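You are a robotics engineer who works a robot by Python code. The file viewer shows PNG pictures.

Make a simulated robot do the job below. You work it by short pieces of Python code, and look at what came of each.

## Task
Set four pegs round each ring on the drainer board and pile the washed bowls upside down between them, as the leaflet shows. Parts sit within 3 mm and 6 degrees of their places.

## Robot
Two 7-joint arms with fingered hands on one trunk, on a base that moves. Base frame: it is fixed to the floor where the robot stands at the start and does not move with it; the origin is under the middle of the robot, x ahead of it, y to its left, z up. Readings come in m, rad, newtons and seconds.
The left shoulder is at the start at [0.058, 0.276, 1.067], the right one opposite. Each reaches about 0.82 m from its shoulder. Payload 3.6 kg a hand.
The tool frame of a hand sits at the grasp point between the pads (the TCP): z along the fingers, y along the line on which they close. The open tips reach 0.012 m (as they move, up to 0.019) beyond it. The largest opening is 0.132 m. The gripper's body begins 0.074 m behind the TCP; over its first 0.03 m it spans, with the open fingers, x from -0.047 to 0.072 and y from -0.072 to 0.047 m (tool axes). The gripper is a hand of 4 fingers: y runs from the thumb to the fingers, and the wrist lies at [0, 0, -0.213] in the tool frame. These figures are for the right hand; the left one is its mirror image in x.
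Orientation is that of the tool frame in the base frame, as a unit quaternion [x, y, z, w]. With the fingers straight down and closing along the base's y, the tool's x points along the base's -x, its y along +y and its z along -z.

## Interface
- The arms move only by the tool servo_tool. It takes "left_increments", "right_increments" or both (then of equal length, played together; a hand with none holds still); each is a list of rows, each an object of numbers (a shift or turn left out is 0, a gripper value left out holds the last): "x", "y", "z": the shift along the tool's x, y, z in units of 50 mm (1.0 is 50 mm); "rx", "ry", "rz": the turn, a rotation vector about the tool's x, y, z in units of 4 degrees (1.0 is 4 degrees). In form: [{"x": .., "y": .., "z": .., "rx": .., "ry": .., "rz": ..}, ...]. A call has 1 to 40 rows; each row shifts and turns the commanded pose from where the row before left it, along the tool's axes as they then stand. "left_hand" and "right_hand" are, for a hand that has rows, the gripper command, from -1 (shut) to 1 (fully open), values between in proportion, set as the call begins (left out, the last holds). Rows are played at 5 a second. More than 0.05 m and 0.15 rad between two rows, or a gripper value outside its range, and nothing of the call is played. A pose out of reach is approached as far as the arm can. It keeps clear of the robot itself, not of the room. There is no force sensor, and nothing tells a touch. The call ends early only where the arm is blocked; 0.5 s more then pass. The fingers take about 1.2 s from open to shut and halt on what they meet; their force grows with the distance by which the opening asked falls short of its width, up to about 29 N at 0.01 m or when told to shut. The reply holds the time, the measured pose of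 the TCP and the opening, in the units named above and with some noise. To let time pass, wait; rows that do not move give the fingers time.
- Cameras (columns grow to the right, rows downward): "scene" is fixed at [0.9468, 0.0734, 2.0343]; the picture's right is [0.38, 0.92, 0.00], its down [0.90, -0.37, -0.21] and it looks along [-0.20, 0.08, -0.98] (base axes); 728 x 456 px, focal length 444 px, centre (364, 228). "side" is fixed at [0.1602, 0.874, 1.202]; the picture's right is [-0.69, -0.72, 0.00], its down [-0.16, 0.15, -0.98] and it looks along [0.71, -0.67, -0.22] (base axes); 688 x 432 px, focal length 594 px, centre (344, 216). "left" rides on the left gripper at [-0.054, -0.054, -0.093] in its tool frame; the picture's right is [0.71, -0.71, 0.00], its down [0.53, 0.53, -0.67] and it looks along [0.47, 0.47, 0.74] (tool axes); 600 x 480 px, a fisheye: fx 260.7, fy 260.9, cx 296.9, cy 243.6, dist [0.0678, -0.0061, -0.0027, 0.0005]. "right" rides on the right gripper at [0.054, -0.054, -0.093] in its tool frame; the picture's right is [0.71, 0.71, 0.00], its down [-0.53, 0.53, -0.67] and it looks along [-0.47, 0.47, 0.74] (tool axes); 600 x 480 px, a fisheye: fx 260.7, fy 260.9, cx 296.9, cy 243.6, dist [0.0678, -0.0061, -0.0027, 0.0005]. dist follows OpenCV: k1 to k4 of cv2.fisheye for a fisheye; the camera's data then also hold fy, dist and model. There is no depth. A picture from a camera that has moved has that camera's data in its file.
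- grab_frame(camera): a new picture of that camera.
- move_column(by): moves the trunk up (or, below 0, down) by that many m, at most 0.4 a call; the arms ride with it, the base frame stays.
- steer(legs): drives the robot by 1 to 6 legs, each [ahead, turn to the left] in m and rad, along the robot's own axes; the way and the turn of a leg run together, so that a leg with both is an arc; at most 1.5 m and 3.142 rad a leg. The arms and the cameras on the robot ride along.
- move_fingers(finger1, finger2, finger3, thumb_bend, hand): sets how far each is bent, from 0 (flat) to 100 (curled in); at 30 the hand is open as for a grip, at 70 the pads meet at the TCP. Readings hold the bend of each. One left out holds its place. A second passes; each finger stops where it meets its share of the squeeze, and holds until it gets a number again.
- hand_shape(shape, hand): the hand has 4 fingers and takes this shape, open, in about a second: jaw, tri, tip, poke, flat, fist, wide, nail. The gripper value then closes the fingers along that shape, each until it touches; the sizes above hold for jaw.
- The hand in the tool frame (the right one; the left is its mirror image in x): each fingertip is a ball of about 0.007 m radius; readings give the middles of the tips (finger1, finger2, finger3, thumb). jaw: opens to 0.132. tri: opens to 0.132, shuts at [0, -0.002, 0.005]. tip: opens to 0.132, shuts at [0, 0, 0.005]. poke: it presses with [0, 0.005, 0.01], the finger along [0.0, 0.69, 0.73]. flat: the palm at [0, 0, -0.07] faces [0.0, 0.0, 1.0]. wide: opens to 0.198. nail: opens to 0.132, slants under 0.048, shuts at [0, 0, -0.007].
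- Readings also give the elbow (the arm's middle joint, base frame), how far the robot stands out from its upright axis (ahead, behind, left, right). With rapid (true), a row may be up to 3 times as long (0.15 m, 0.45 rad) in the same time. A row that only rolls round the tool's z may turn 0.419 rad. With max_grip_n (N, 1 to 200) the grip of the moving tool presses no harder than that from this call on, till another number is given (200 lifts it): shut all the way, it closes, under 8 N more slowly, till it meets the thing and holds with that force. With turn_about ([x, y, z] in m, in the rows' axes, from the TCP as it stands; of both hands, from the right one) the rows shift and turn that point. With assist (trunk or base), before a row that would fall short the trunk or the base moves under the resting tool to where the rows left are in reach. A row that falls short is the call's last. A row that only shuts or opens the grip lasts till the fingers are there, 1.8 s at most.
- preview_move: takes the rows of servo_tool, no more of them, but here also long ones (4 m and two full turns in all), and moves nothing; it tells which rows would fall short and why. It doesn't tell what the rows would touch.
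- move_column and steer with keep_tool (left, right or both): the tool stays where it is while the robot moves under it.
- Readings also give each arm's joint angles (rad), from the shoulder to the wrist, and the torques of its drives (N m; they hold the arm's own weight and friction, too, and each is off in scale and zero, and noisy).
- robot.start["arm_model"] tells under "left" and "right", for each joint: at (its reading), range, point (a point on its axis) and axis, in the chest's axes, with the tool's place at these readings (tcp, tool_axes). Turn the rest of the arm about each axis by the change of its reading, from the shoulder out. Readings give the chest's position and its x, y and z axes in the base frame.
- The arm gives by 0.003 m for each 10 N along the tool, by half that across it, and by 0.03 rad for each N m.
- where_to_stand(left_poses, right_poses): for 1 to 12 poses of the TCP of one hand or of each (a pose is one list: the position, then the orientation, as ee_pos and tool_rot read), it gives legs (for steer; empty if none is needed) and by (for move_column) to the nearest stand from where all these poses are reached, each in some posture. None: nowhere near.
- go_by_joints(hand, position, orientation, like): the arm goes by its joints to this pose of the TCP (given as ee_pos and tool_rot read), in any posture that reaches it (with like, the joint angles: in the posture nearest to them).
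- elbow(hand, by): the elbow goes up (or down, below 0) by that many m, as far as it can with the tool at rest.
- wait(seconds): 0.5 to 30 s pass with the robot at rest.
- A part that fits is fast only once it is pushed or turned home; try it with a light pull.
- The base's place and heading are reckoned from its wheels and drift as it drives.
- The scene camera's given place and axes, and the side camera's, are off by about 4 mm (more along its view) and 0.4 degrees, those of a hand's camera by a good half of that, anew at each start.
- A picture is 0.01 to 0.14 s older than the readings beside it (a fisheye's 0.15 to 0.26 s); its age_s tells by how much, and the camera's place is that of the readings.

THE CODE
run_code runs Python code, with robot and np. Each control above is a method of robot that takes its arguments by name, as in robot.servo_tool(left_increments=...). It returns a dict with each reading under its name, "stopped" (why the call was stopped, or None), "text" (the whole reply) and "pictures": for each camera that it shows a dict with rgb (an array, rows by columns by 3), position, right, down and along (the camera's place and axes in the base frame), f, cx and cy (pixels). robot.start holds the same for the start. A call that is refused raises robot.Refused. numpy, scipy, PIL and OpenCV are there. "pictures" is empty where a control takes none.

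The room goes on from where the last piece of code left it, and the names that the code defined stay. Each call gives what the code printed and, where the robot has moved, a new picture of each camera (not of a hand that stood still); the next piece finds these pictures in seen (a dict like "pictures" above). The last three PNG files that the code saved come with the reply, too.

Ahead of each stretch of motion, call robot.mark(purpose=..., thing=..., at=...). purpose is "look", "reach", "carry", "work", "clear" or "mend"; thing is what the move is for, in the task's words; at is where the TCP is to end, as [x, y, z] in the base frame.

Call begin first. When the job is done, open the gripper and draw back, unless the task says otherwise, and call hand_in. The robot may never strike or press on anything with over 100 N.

Request:
begin()

```text
The code runs in /workdir/runs/start0.
clock: 0.0
left_ee_pos: [0.3682, 0.3591, 1.0947]
left_tool_rot: [0.0, 1.0, -0.001, 0.0]
left_opening: 0.1318
left_shape: jaw
left_bend: [30.0, 30.0, 30.0, 30.0]
left_fingertips: [[-0.0727, -0.0001, 0.0057], [0.0002, 0.0728, 0.0046], [0.072, -0.0002, 0.0049], [-0.0002, -0.0737, 0.0055]]
left_joint angles: [1.677, 1.538, -0.894, 1.881, -1.065, 2.011, -0.681]
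left_joint torques: [8.24, 1.93, 4.9, -2.25, -0.02, -0.03, -0.01]
left_elbow: [0.1882, 0.5379, 1.1734]
right_ee_pos: [0.4134, -0.0674, 1.1631]
right_tool_rot: [0.0, 1.0, 0.0, 0.0]
right_opening: 0.1317
right_shape: jaw
right_bend: [30.0, 30.0, 30.0, 30.0]
right_fingertips: [[0.0721, 0.0004, 0.0055], [-0.0001, 0.072, 0.0051], [-0.0718, 0.0002, 0.0054], [-0.0003, -0.0728, 0.0053]]
right_joint angles: [2.124, 0.663, -1.065, 1.314, 2.049, -2.011, -0.276]
right_joint torques: [15.39, 2.94, 4.29, -1.46, 0.12, 0.04, -0.03]
right_elbow: [0.3145, -0.3065, 1.2423]
trunk travel left (down, up): [-0.325, 0.351]
robot x, y, heading: [-0.0008, -0.0052, -0.002]
stands out: [0.494, 0.25, 0.608, 0.378]
chest position: [0.0176, -0.0005, 1.0471]
chest axes: [[0.9969, -0.0001, -0.0788], [0.0001, 1.0, 0.0], [0.0788, 0.0, 0.9969]]
at 0 s; pictures: scene, right, left, side
```

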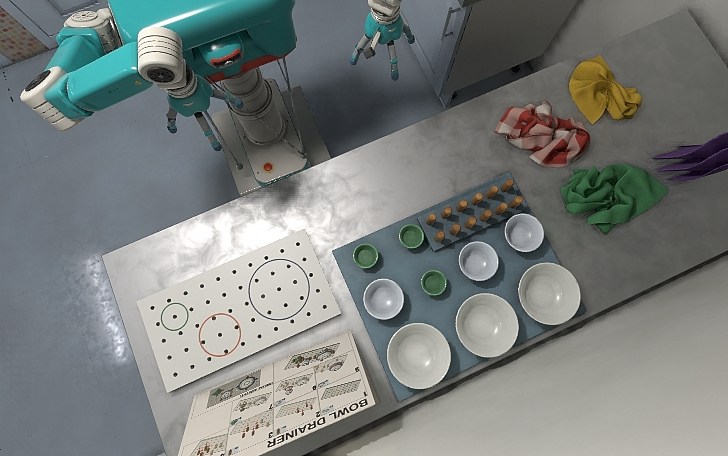

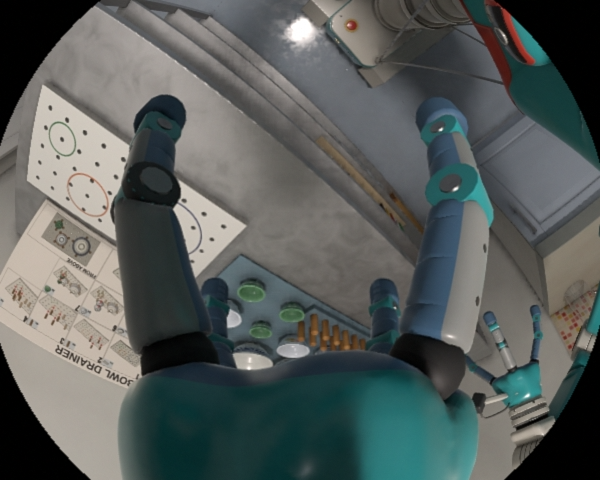

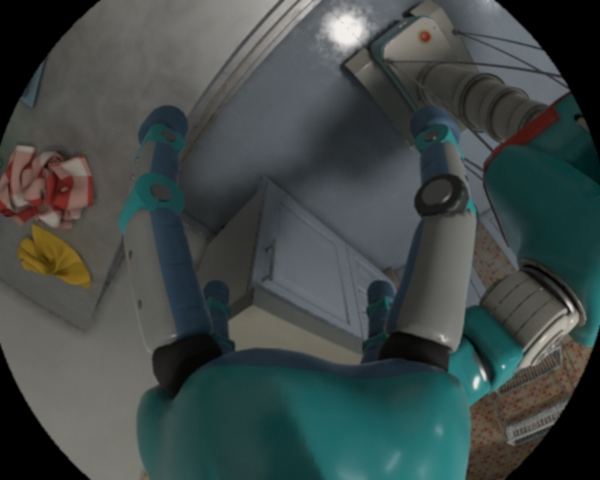

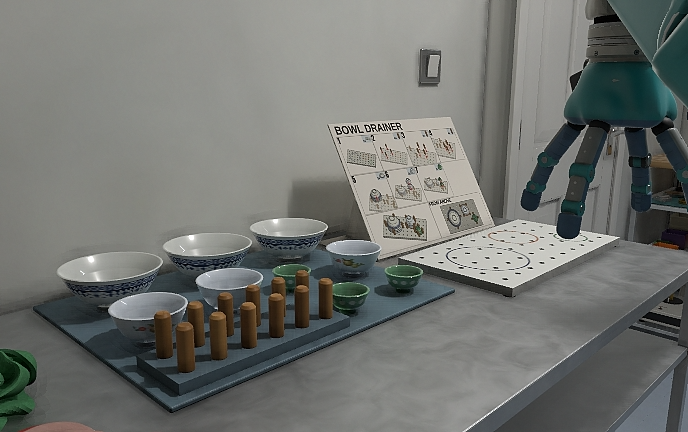

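```python
from PIL import Image
import cv2, os
print(robot.start.keys())
for k,v in robot.start['pictures'].items():
    print(k, {a:(b if a!='rgb' else b.shape) for a,b in v.items()})
print(robot.start['arm_model'])
def crop(img, box, s, name, rot=0):
    im=Image.fromarray(img).crop(box)
    im=im.resize((int(im.width*s),int(im.height*s)),Image.LANCZOS)
    if rot: im=im.rotate(rot,expand=True,resample=Image.BICUBIC)
    im.save(name)
P=robot.start['pictures']
crop(P['scene']['rgb'],(170,320,390,456),6,'a.png',rot=160)
crop(P['side']['rgb'],(320,110,500,265),7,'b.png')
crop(P['right']['rgb'],(0,190,160,400),6,'c.png',rot=180)
```

```text
dict_keys(['stopped', 'text', 'clock', 'left_ee_pos', 'left_tool_rot', 'left_opening', 'left_shape', 'left_bend', 'left_fingertips', 'left_joint angles', 'left_joint torques', 'left_elbow', 'right_ee_pos', 'right_tool_rot', 'right_opening', 'right_shape', 'right_bend', 'right_fingertips', 'right_joint angles', 'right_joint torques', 'right_elbow', 'trunk travel left (down, up)', 'robot x, y, heading', 'stands out', 'chest position', 'chest axes', 'pictures', 'arm_model'])
scene {'position': array([0.9468, 0.0734, 2.0343]), 'right': array([0.3804, 0.9248, 0.    ]), 'down': array([ 0.9036, -0.3716, -0.2131]), 'along': array([-0.1971,  0.0811, -0.977 ]), 'f': 443.6, 'cx': 364.0, 'cy': 228.0, 'age_s': 0.052, 'rgb': (456, 728, 3)}
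right {'position': array([ 0.3595, -0.1228,  1.256 ]), 'right': array([-7.072e-01,  7.070e-01,  3.000e-04]), 'down': array([0.5264, 0.5263, 0.6678]), 'along': array([ 0.472 ,  0.4724, -0.7443]), 'f': 260.7, 'cx': 296.9, 'cy': 243.6, 'fy': 260.9, 'dist': array([ 0.0678, -0.0061, -0.0027,  0.0005]), 'model': 'fisheye', 'age_s': 0.235, 'rgb': (480, 600, 3)}
left {'position': array([0.4208, 0.3069, 1.1861]), 'right': array([-7.056e-01, -7.086e-01, -1.000e-04]), 'down': array([-0.528 ,  0.5257,  0.667 ]), 'along': array([-0.4726,  0.4706, -0.7451]), 'f': 260.7, 'cx': 296.9, 'cy': 243.6, 'fy': 260.9, 'dist': array([ 0.0678, -0.0061, -0.0027,  0.0005]), 'model': 'fisheye', 'age_s': 0.165, 'rgb': (480, 600, 3)}
side {'position': array([0.1602, 0.874 , 1.202 ]), 'right': array([-0.6897, -0.7241,  0.    ]), 'down': array([-0.1606,  0.153 , -0.9751]), 'along': array([ 0.7061, -0.6725, -0.2218]), 'f': 593.5, 'cx': 344.0, 'cy': 216.0, 'age_s': 0.043, 'rgb': (432, 688, 3)}
{'left': {'at': [1.67691, 1.53851, -0.89343, 1.88199, -1.06465, 2.01114, -0.68033], 'range': [[-1.15192, 2.96706], [-0.40143, 2.56563], [-2.56563, 2.56563], [0.03491, 2.51327], [-2.86234, 2.86234], [-2.00713, 2.00713], [-3.00197, 3.00197]], 'point': [[0.019, 0.2145, 0.0015], [0.0389, 0.276, 0.0227], [0.0693, 0.3596, 0.052], [0.1595, 0.5414, 0.1376], [0.2237, 0.4975, 0.195], [0.3283, 0.3601, 0.2873], [0.3327, 0.36, 0.2325]], 'axis': [[0.0003, -0.9553, -0.2956], [-0.1068, -0.2939, 0.9499], [-0.3241, -0.8928, -0.3127], [0.6723, 0.0152, -0.7401], [-0.5344, 0.7019, -0.471], [0.774, 0.6302, 0.0609], [-0.0794, 0.0011, 0.9968]], 'slides': [False, False, False, False, False, False, False], 'tcp': [0.3452, 0.3598, 0.0751], 'tool_axes': [[-0.9968, -0.0015, -0.0794], [-0.0014, 1.0, -0.0012], [0.0794, -0.0011, -0.9968]]}, 'right':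 {'at': [2.12389, 0.66375, -1.06535, 1.31371, 2.04814, -2.01097, -0.27594], 'range': [[-1.15192, 2.96706], [-0.40143, 2.56563], [-2.56563, 2.56563], [0.03491, 2.51327], [-2.86234, 2.86234], [-2.00713, 2.00713], [-3.00197, 3.00197]], 'point': [[0.019, -0.2146, 0.0014], [0.036, -0.2736, 0.0307], [0.1104, -0.2918, 0.0845], [0.2843, -0.3066, 0.2191], [0.3262, -0.239, 0.2739], [0.3677, -0.0685, 0.3609], [0.372, -0.0685, 0.3061]], 'axis': [[-0.0003, -0.9554, 0.2955], [0.526, -0.2514, -0.8125], [0.7948, -0.1948, 0.5748], [-0.6068, -0.239, 0.758], [0.212, 0.8705, 0.4442], [0.9592, -0.2724, 0.0759], [0.0788, 0.0001, -0.9969]], 'slides': [False, False, False, False, False, False, False], 'tcp': [0.3845, -0.0685, 0.1487], 'tool_axes': [[-0.9969, -0.0001, -0.0788], [-0.0001, 1.0, 0.0], [0.0788, 0.0001, -0.9969]]}}
at 0 s; pictures: a.png, b.png, c.png
```

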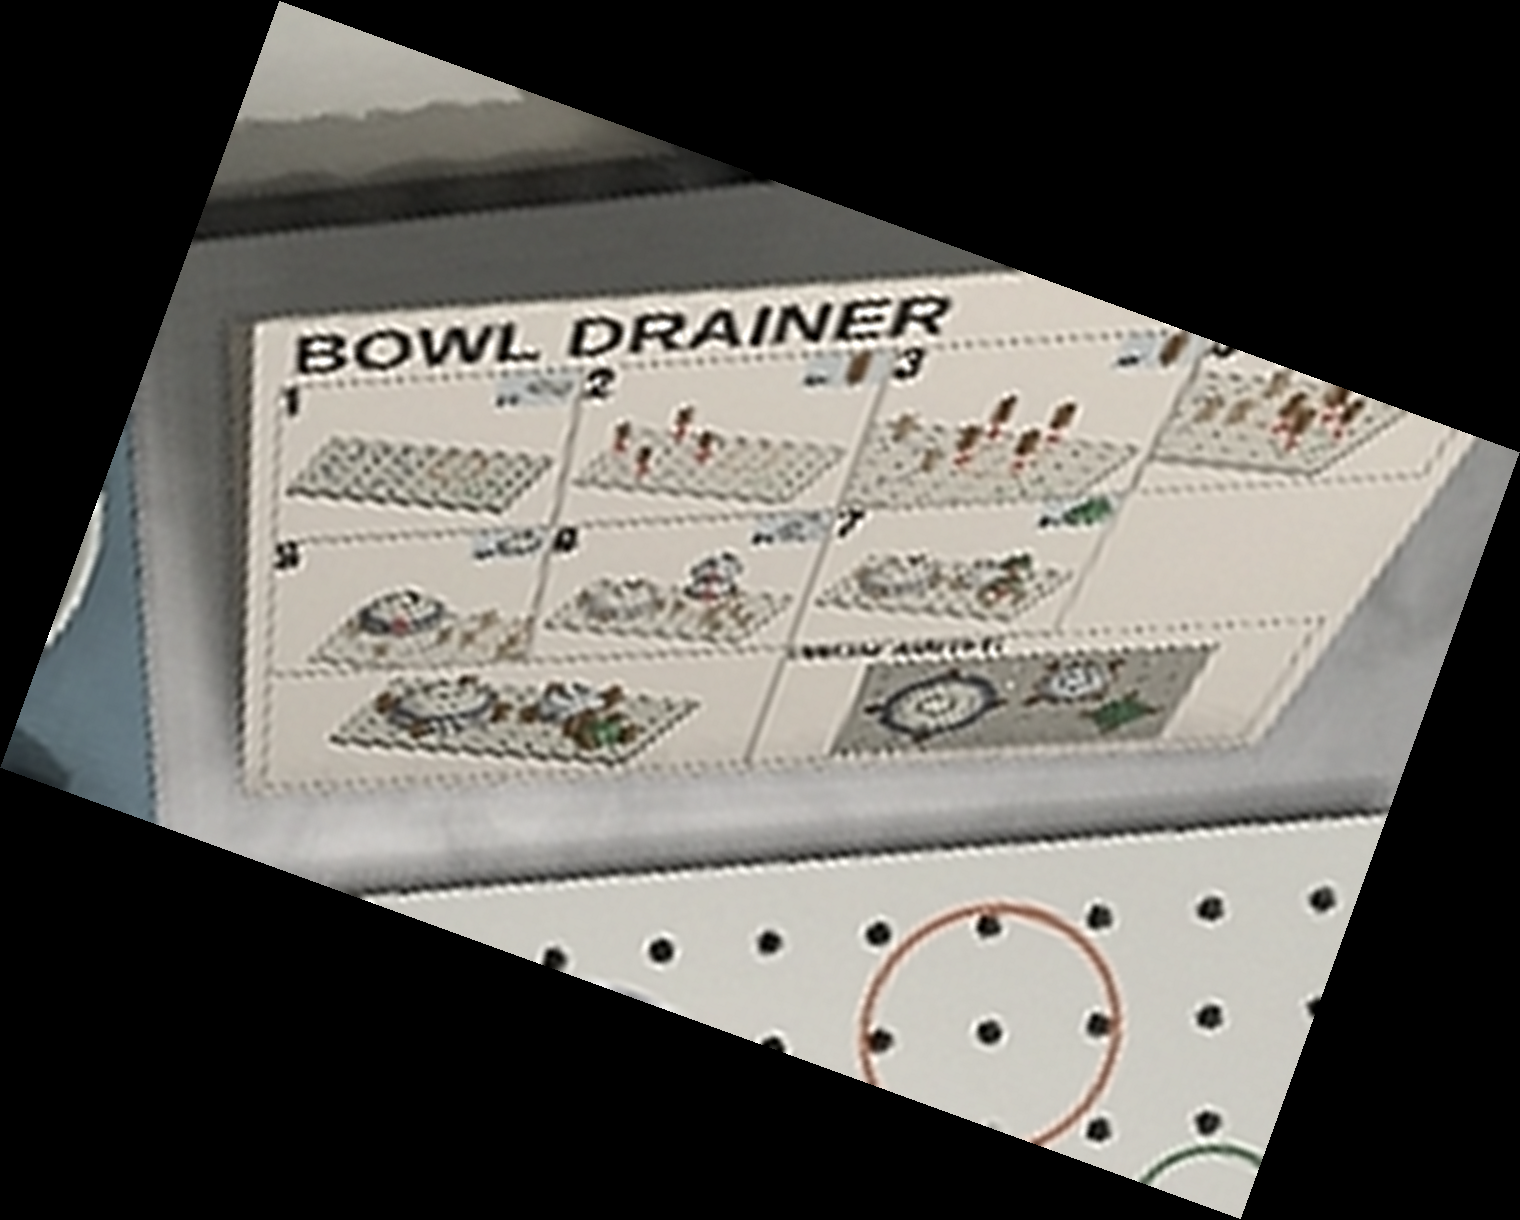

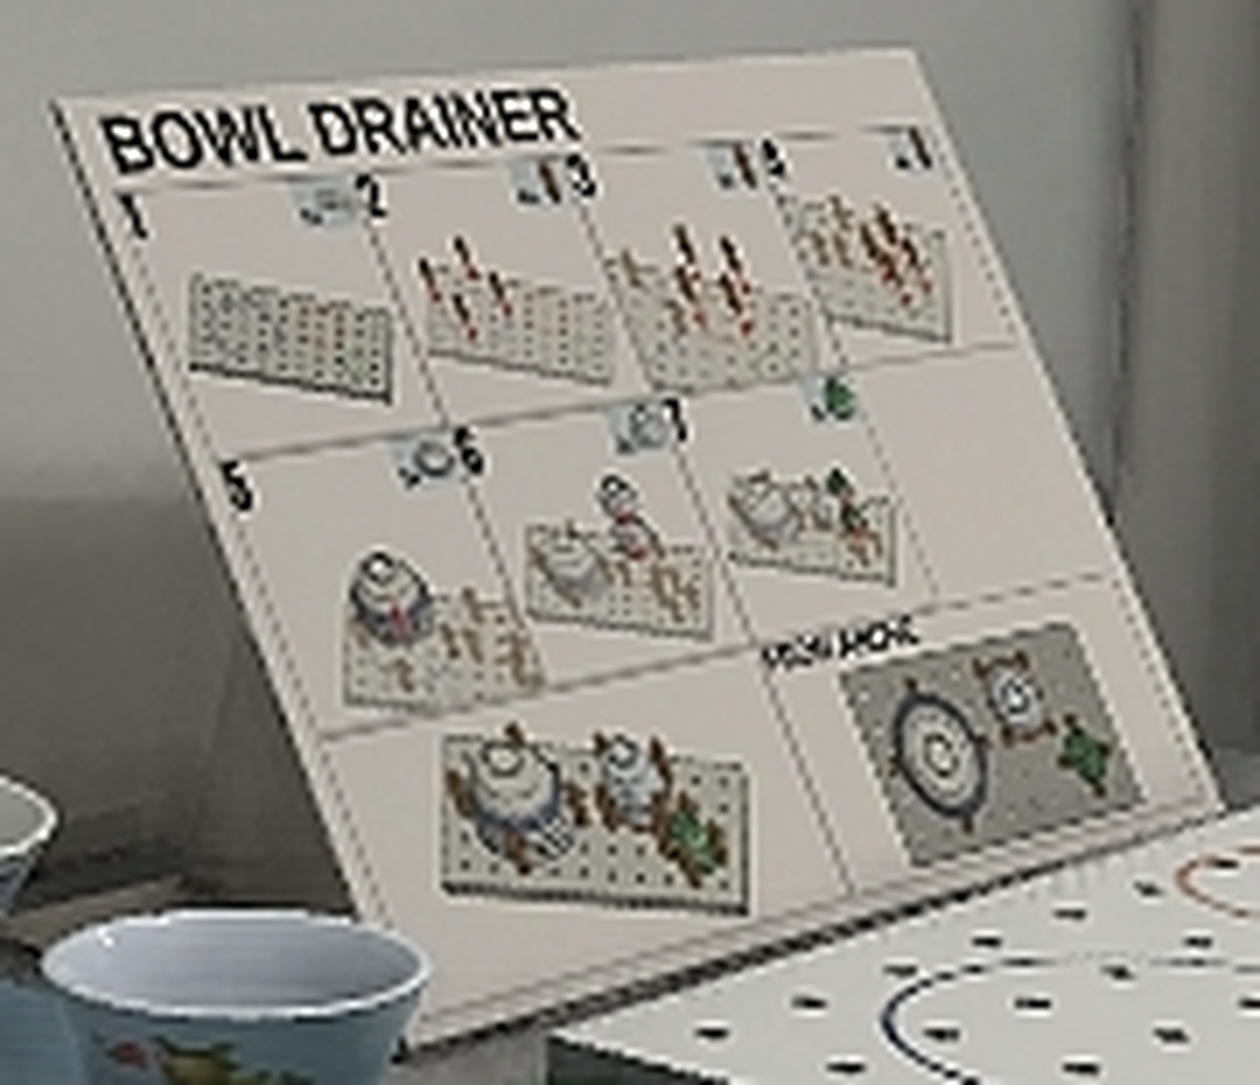

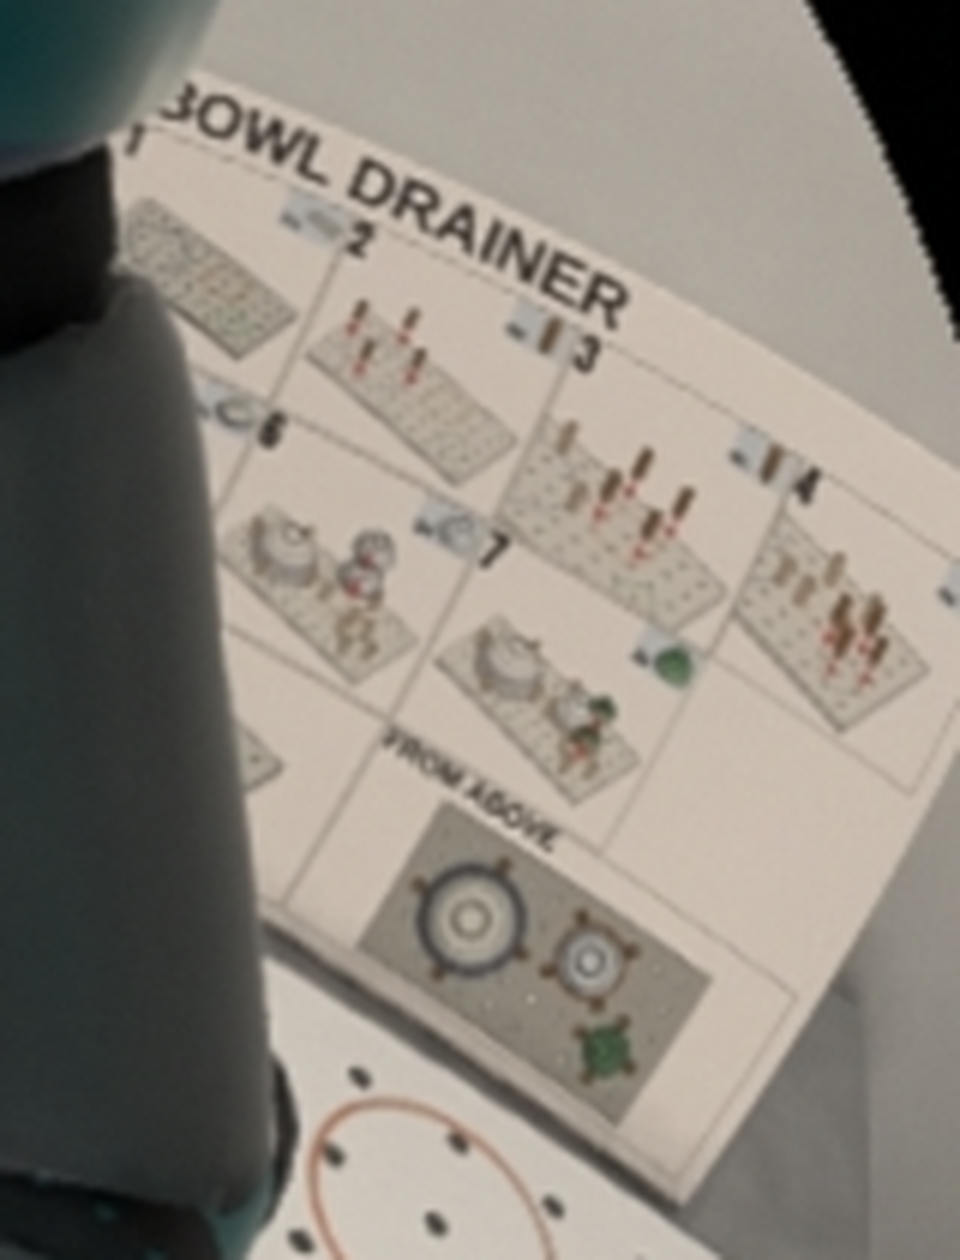

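```python
def avg(cam,n=8):
    ims=[];
    for i in range(n):
        r=robot.grab_frame(camera=cam); p=r['pictures'][cam]; ims.append(p['rgb'].astype(float))
    p=dict(p); p['rgb']=np.clip(np.mean(ims,0)+.5,0,255).astype(np.uint8); return p
S0=avg('scene'); D0=avg('side'); R0=avg('right')
crop(S0['rgb'],(125,215,355,405),6,'a.png')
crop(S0['rgb'],(325,160,595,410),5,'b.png')
crop(D0['rgb'],(20,200,460,420),3.5,'c.png')
print(robot.grab_frame(camera='scene')['text'])
```

```text
taken
at 0 s; pictures: a.png, b.png, c.png
```

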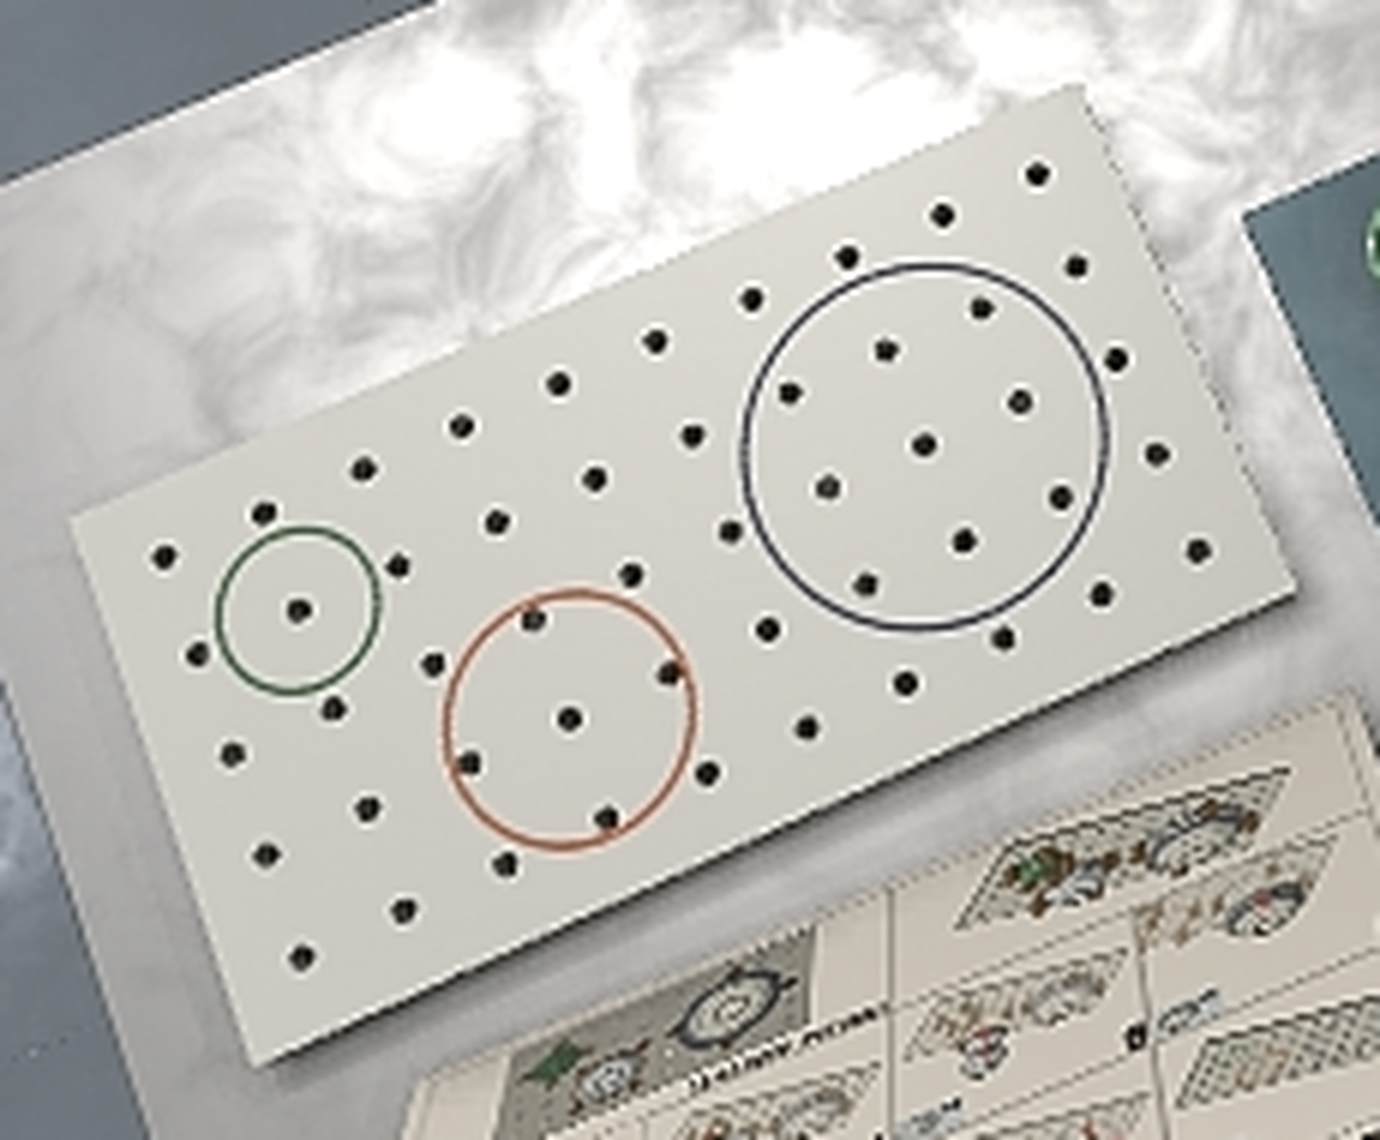

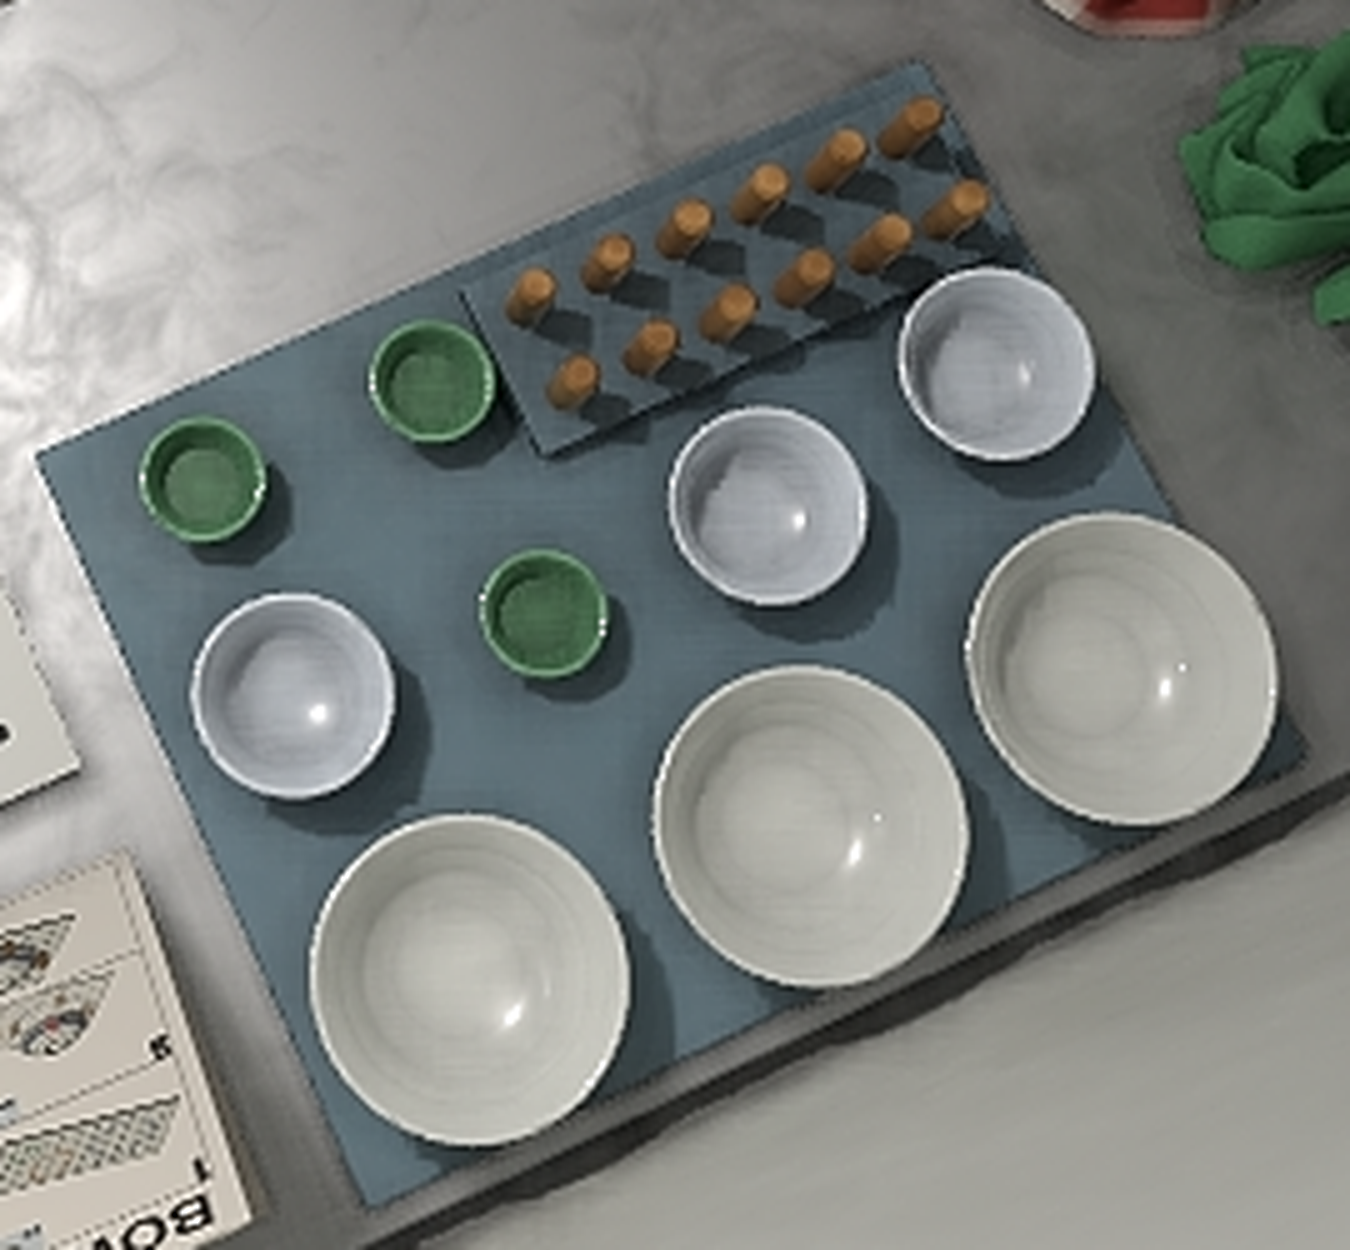

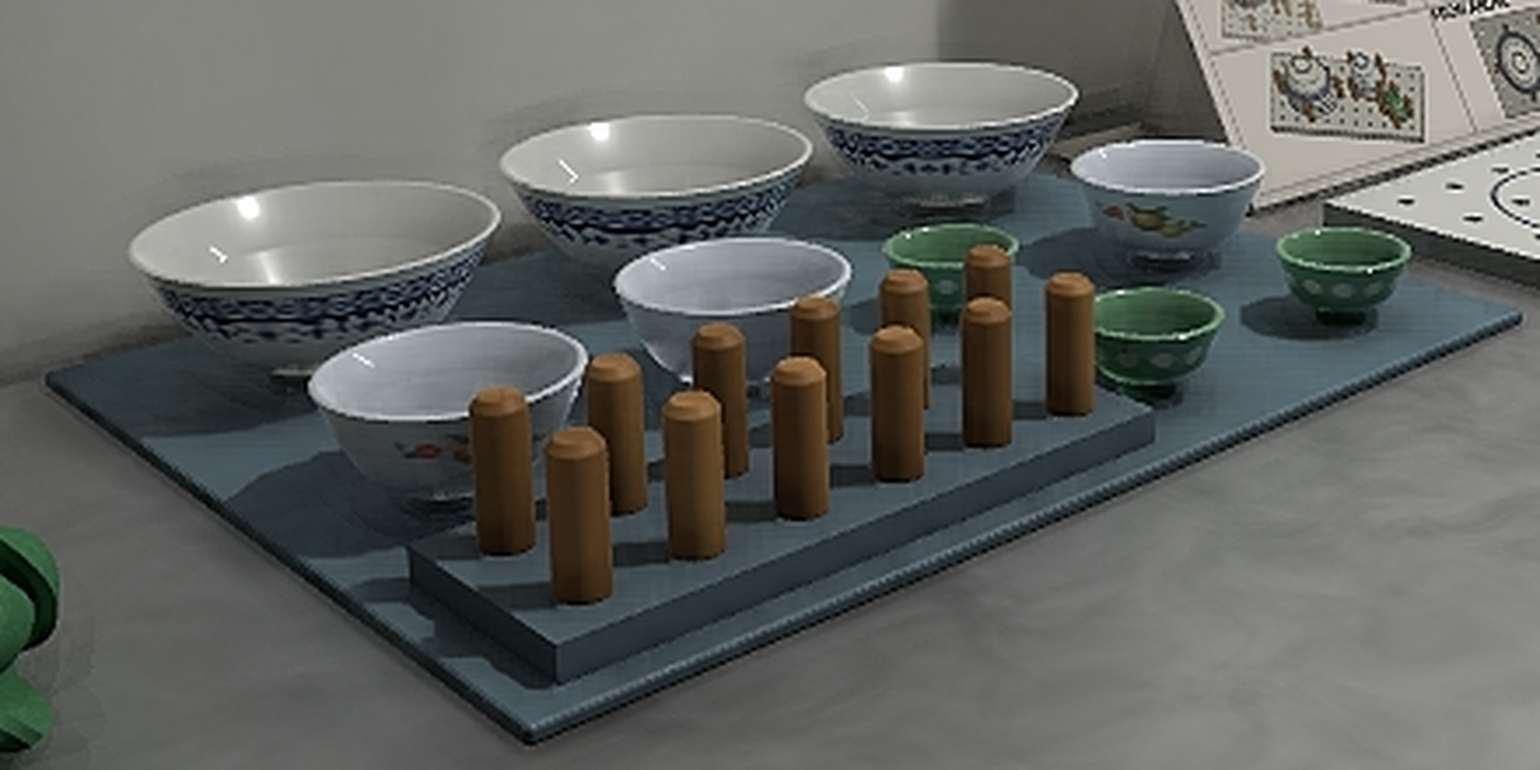

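```python
from scipy.optimize import least_squares
from scipy.spatial.transform import Rotation as Rot
from scipy import ndimage as ndi
np.set_printoptions(precision=4,suppress=True,linewidth=160)
def camR(p): return np.array([p['right'],p['down'],p['along']],float)
def proj(p,X):
    X=np.atleast_2d(X); c=(X-p['position'])@camR(p).T
    if p.get('model')=='fisheye':
        r=np.hypot(c[:,0],c[:,1])+1e-12; th=np.arctan2(r,c[:,2]); k=p['dist']
        td=th*(1+k[0]*th**2+k[1]*th**4+k[2]*th**6+k[3]*th**8)
        return np.c_[p['f']*td*c[:,0]/r+p['cx'],p['fy']*td*c[:,1]/r+p['cy']]
    return np.c_[p['f']*c[:,0]/c[:,2]+p['cx'],p['f']*c[:,1]/c[:,2]+p['cy']]
def ray(p,uv):
    uv=np.atleast_2d(np.array(uv,float))
    if p.get('model')=='fisheye':
        x=(uv[:,0]-p['cx'])/p['f']; y=(uv[:,1]-p['cy'])/p['fy']; td=np.hypot(x,y)+1e-12; th=td.copy(); k=p['dist']
        for _ in range(20):
            th=th-(th*(1+k[0]*th**2+k[1]*th**4+k[2]*th**6+k[3]*th**8)-td)/(1+3*k[0]*th**2+5*k[1]*th**4+7*k[2]*th**6+9*k[3]*th**8)
        c=np.c_[np.sin(th)*x/td,np.sin(th)*y/td,np.cos(th)]
    else:
        c=np.c_[(uv[:,0]-p['cx'])/p['f'],(uv[:,1]-p['cy'])/p['f'],np.ones(len(uv))]
    d=c@camR(p); return d/np.linalg.norm(d,axis=1)[:,None]
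def onz(p,uv,z):
    d=ray(p,uv); t=(z-p['position'][2])/d[:,2]; return p['position']+d*t[:,None]
def tri(obs):
    A=np.zeros((3,3));b=np.zeros(3)
    for p,uv in obs:
        d=ray(p,uv)[0]; M=np.eye(3)-np.outer(d,d); A+=M; b+=M@p['position']
    X=np.linalg.solve(A,b)
    return X,[np.round(proj(p,X)[0]-np.array(uv),1) for p,uv in obs]
# pixel coords here: continuous (pixel edge = integer)
def cs(u,v): return (325+u/5,160+v/5)
def cd(u,v): return (20+u/3.5,200+v/3.5)
def ca(u,v): return (125+u/6,215+v/6)
print('mat near-left',tri([(S0,cs(921,60)),(D0,cd(531,730))]))
print('mat near-right',tri([(S0,cs(37,456)),(D0,cd(1521,313))]))
print('mat far-left',tri([(S0,cs(1306,752)),(D0,cd(47,376))]))
print('rack',tri([(S0,cs(462,291)),(D0,cd(1153,409))]))
pegS=[(536,287),(614,253),(692,217),(769,182),(848,147),(924,114),(580,372),(657,339),(735,303),(813,268),(891,232),(969,198)]
pegD=[(1069,279),(987,304),(897,333),(799,364),(692,399),(577,434),(987,251),(903,276),(815,302),(718,329),(614,360),(499,395)]
for a,b in zip(pegS,pegD): print(tri([(S0,cs(*a)),(D0,cd(*b))]))
crop(D0['rgb'],(390,205,630,305),6,'c.png')
```

```text
mat near-left (array([0.7143, 0.6076, 0.8536]), [array([-0.4, -0.1]), array([-1.1, -0.2])])
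mat near-right (array([0.7333, 0.0672, 0.8508]), [array([-0.6, -0.4]), array([-1.2,  0.1])])
mat far-left (array([1.1332, 0.6232, 0.8555]), [array([-0.6, -0. ]), array([-0.9, -0.3])])
rack (array([0.7403, 0.3128, 0.8684]), [array([-0.5, -0.2]), array([-1.1, -0. ])])
(array([0.7633, 0.3376, 0.9252]), [array([-0.4, -0.1]), array([-0.7, -0. ])])
(array([0.7622, 0.382 , 0.9257]), [array([-0.4, -0.1]), array([-0.8, -0.1])])
(array([0.7602, 0.4275, 0.9258]), [array([-0.3, -0.1]), array([-0.7, -0.1])])
(array([0.7586, 0.4727, 0.926 ]), [array([-0.2, -0.1]), array([-0.5, -0.1])])
(array([0.757 , 0.5187, 0.9259]), [array([-0.3, -0.1]), array([-0.7, -0.1])])
(array([0.7561, 0.5633, 0.9263]), [array([-0.3, -0. ]), array([-0.6, -0.1])])
(array([0.8127, 0.3399, 0.926 ]), [array([-0.3, -0.1]), array([-0.6, -0.1])])
(array([0.8123, 0.3841, 0.9253]), [array([-0.1, -0. ]), array([-0.2, -0. ])])
(array([0.8104, 0.429 , 0.9256]), [array([-0.1, -0. ]), array([-0.3, -0. ])])
(array([0.8092, 0.4741, 0.9261]), [array([-0., -0.]), array([-0.1, -0. ])])
(array([0.8072, 0.5195, 0.9264]), [array([-0.1, -0. ]), array([-0.2, -0. ])])
(array([0.8061, 0.5652, 0.9259]), [array([-0.1, -0. ]), array([-0.2, -0. ])])
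at 0 s; pictures: c.png
```

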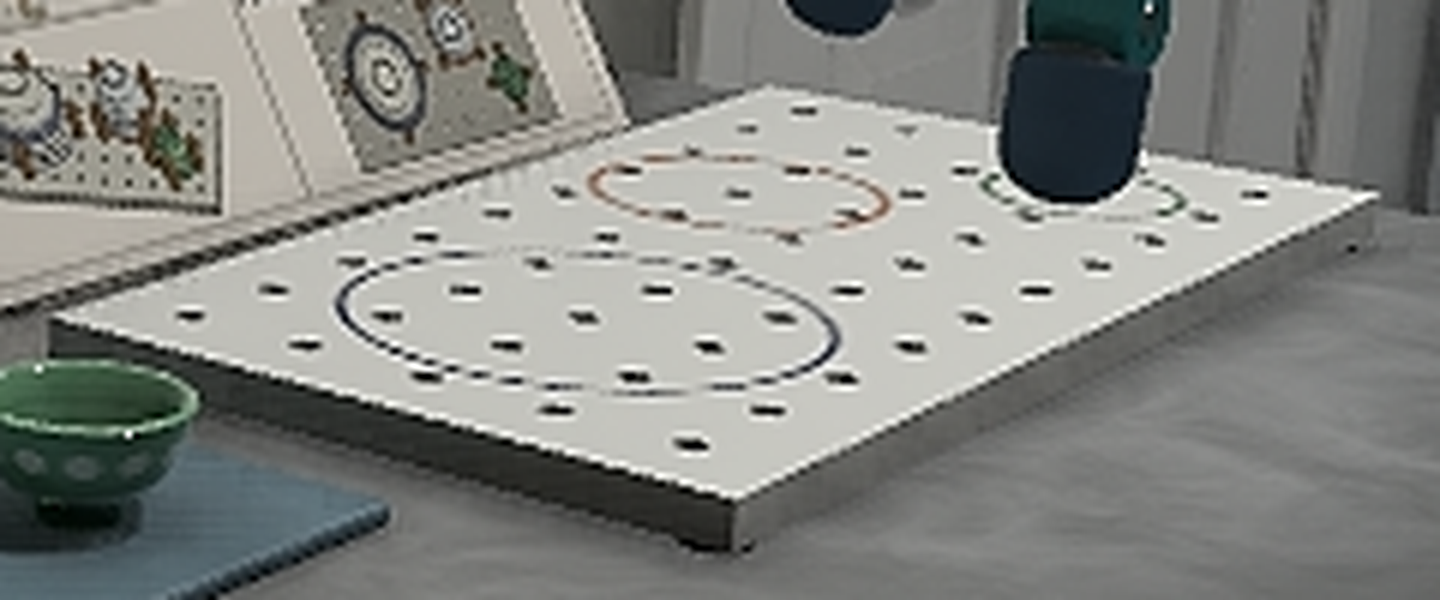

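```python
def cd2(u,v): return (390+u/6,205+v/6)
for n,a,b in [('c near-left',(1080,84),(735,500)),('c far-left',(1298,590),(47,318)),('c near-right',(69,519),(1380,192)),('c far-right',(257,1068),(770,85)),
  ('h00',(1037,174),(691,443)),('h04',(1198,550),(190,315)),('h90',(164,556),(1255,194)),('h94',(301,957),(803,110)),('blue c',(924,444),(584,317)),('red c',(569,718),(738,193))]:
    print(n,tri([(S0,ca(*a)),(D0,cd2(*b))]))
# holes in the scene
def blobs(p,guess,rad=3.5,dark=True):
    g=p['rgb'].astype(float).mean(2); out=[]
    for u,v in guess:
        for _ in range(3):
            x0,y0=int(u)-7,int(v)-7
            w=g[y0:y0+15,x0:x0+15]; yy,xx=np.mgrid[y0:y0+15,x0:x0+15]+.5
            m=np.hypot(xx-u,yy-v)<rad
            bg=np.percentile(w,70); wt=np.clip(bg*0.85-w,0,None)*m
            u,v=(wt*xx).sum()/wt.sum(),(wt*yy).sum()/wt.sum()
        out.append((u,v))
    return np.array(out)
Hh=cv2.getPerspectiveTransform(np.float32([[0,0],[0,4],[9,0],[9,4]]),np.float32([ca(1037,174),ca(1198,550),ca(164,556),ca(301,957)]))
IJ=np.array([(i,j) for i in range(10) for j in range(5)],float)
hs=blobs(S0,cv2.perspectiveTransform(IJ[None],Hh)[0],3.2)
for z in (0.868,0.872,0.876):
    W=onz(S0,hs,z); A=np.c_[IJ,np.ones(50)]; co=np.linalg.lstsq(A,W[:,:2],rcond=None)[0]; print(z,co, np.linalg.norm(co[:2],axis=1),np.abs(A@co-W[:,:2]).max())
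```

```text
c near-left (array([0.6502, 0.0208, 0.8627]), [array([-0.8, -0.6]), array([-1.6,  0.2])])
c far-left (array([0.8965, 0.0291, 0.8637]), [array([-0.5, -0.3]), array([-0.8,  0. ])])
c near-right (array([ 0.6644, -0.4543,  0.862 ]), [array([-0.6, -0.5]), array([-0.9,  0.2])])
c far-right (array([ 0.9125, -0.4451,  0.8625]), [array([-0.8, -0.5]), array([-1. ,  0.2])])
h00 (array([ 0.6826, -0.011 ,  0.8641]), [array([-0.5, -0.3]), array([-0.9,  0.1])])
h04 (array([ 0.8643, -0.0046,  0.8647]), [array([-0.5, -0.3]), array([-0.8,  0. ])])
h90 (array([ 0.6958, -0.4205,  0.8615]), [array([-0.4, -0.3]), array([-0.6,  0.1])])
h94 (array([ 0.8781, -0.4141,  0.8631]), [array([-0.4, -0.3]), array([-0.5,  0.1])])
blue c (array([ 0.7761, -0.0987,  0.8636]), [array([-0.5, -0.3]), array([-0.8,  0.1])])
red c (array([ 0.8276, -0.2795,  0.8625]), [array([-0.5, -0.4]), array([-0.7,  0.1])])
0.868 [[ 0.0015 -0.0453]
 [ 0.0452  0.0015]
 [ 0.6851 -0.0096]] [0.0453 0.0453] 0.0012561175669364988
0.872 [[ 0.0015 -0.0451]
 [ 0.0451  0.0015]
 [ 0.686  -0.0093]] [0.0451 0.0451] 0.0012518095241792204
0.876 [[ 0.0015 -0.0449]
 [ 0.0449  0.0015]
 [ 0.6869 -0.009 ]] [0.045 0.045] 0.0012475014814219698
at 0 s; pictures: none, as the robot has not moved
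```

```python
print('table edge',onz(S0,[(103,255),(687,9),(400,130)],0.85))
print('table far',onz(S0,[(728,262),(330,444)],0.85))
for z in (0.1,0.2,0.3): print('base',z,onz(S0,[(240,194),(330,160),(268,167)],z))
print(tri([(S0,(268,167)),(R0,(352,26))]))
crop(S0['rgb'],(150,0,450,220),4,'a.png')
crop(R0['rgb'],(150,0,520,280),3.5,'b.png')
crop(D0['rgb'],(230,205,440,320),7,'c.png')
dn=[0,1,0,0]
for name,L,R in [('rack L',[[0.76,0.34,0.91]+dn,[0.81,0.565,0.91]+dn],None),('board R',None,[[0.78,-0.01,0.91]+dn,[0.87,-0.33,0.91]+dn,[0.74,-0.42,0.91]+dn]),
   ('both',[[0.76,0.34,0.91]+dn,[0.81,0.565,0.91]+dn],[[0.78,-0.01,0.91]+dn,[0.87,-0.33,0.91]+dn,[0.74,-0.42,0.91]+dn]),
   ('L all',[[0.76,0.34,0.91]+dn,[0.81,0.565,0.91]+dn,[0.78,-0.01,0.91]+dn,[0.87,-0.33,0.91]+dn,[0.74,-0.42,0.91]+dn],None),
   ('L blue',[[0.76,0.34,0.91]+dn,[0.81,0.565,0.91]+dn,[0.78,-0.19,0.91]+dn,[0.87,-0.1,0.91]+dn],None),
   ('R all',None,[[0.76,0.34,0.91]+dn,[0.81,0.565,0.91]+dn,[0.78,-0.01,0.91]+dn,[0.87,-0.33,0.91]+dn,[0.74,-0.42,0.91]+dn]),
   ('big L',[[1.05,0.16,0.91]+dn,[1.05,0.55,0.91]+dn],None)]:
    kw={}
    if L: kw['left_poses']=L
    if R: kw['right_poses']=R
    try:
        r=robot.where_to_stand(**kw); print(name,r if r is None else r.get('text'))
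    except Exception as e: print(name,'ERR',e)
```

```text
table edge [[ 0.5091 -0.5076  0.85  ]
 [ 0.4493  1.3475  0.85  ]
 [ 0.4809  0.3768  0.85  ]]
table far [[ 1.1665  1.0409  0.85  ]
 [ 1.181  -0.1137  0.85  ]]
base 0.1 [[ 0.1964 -0.2265  0.1   ]
 [ 0.1996  0.211   0.1   ]
 [ 0.1229 -0.0653  0.1   ]]
base 0.2 [[ 0.2352 -0.211   0.2   ]
 [ 0.2383  0.2039  0.2   ]
 [ 0.1655 -0.0581  0.2   ]]
base 0.3 [[ 0.274  -0.1955  0.3   ]
 [ 0.2769  0.1968  0.3   ]
 [ 0.2081 -0.0509  0.3   ]]
(array([ 0.1706, -0.0511,  0.221 ]), [array([ 0.9, -1.3]), array([-1.8, -0.6])])
rack L legs: [[0.0, 0.983], [0.2704, 0.0], [0.0, -2.03]]
by: 0.0
board R legs: [[0.0, -0.464], [0.1677, 0.0], [0.0, 1.511]]
by: 0.0
both legs: None
by: None
L all legs: [[0.0, 0.588], [0.2704, 0.0], [0.0, -2.159]]
by: 0.0
L blue legs: [[0.0, 0.785], [0.3182, 0.0], [0.0, -2.356]]
by: 0.0
R all legs: None
by: None
big L legs: None
by: None
at 0 s; pictures: scene, side, a.png, b.png, c.png
```

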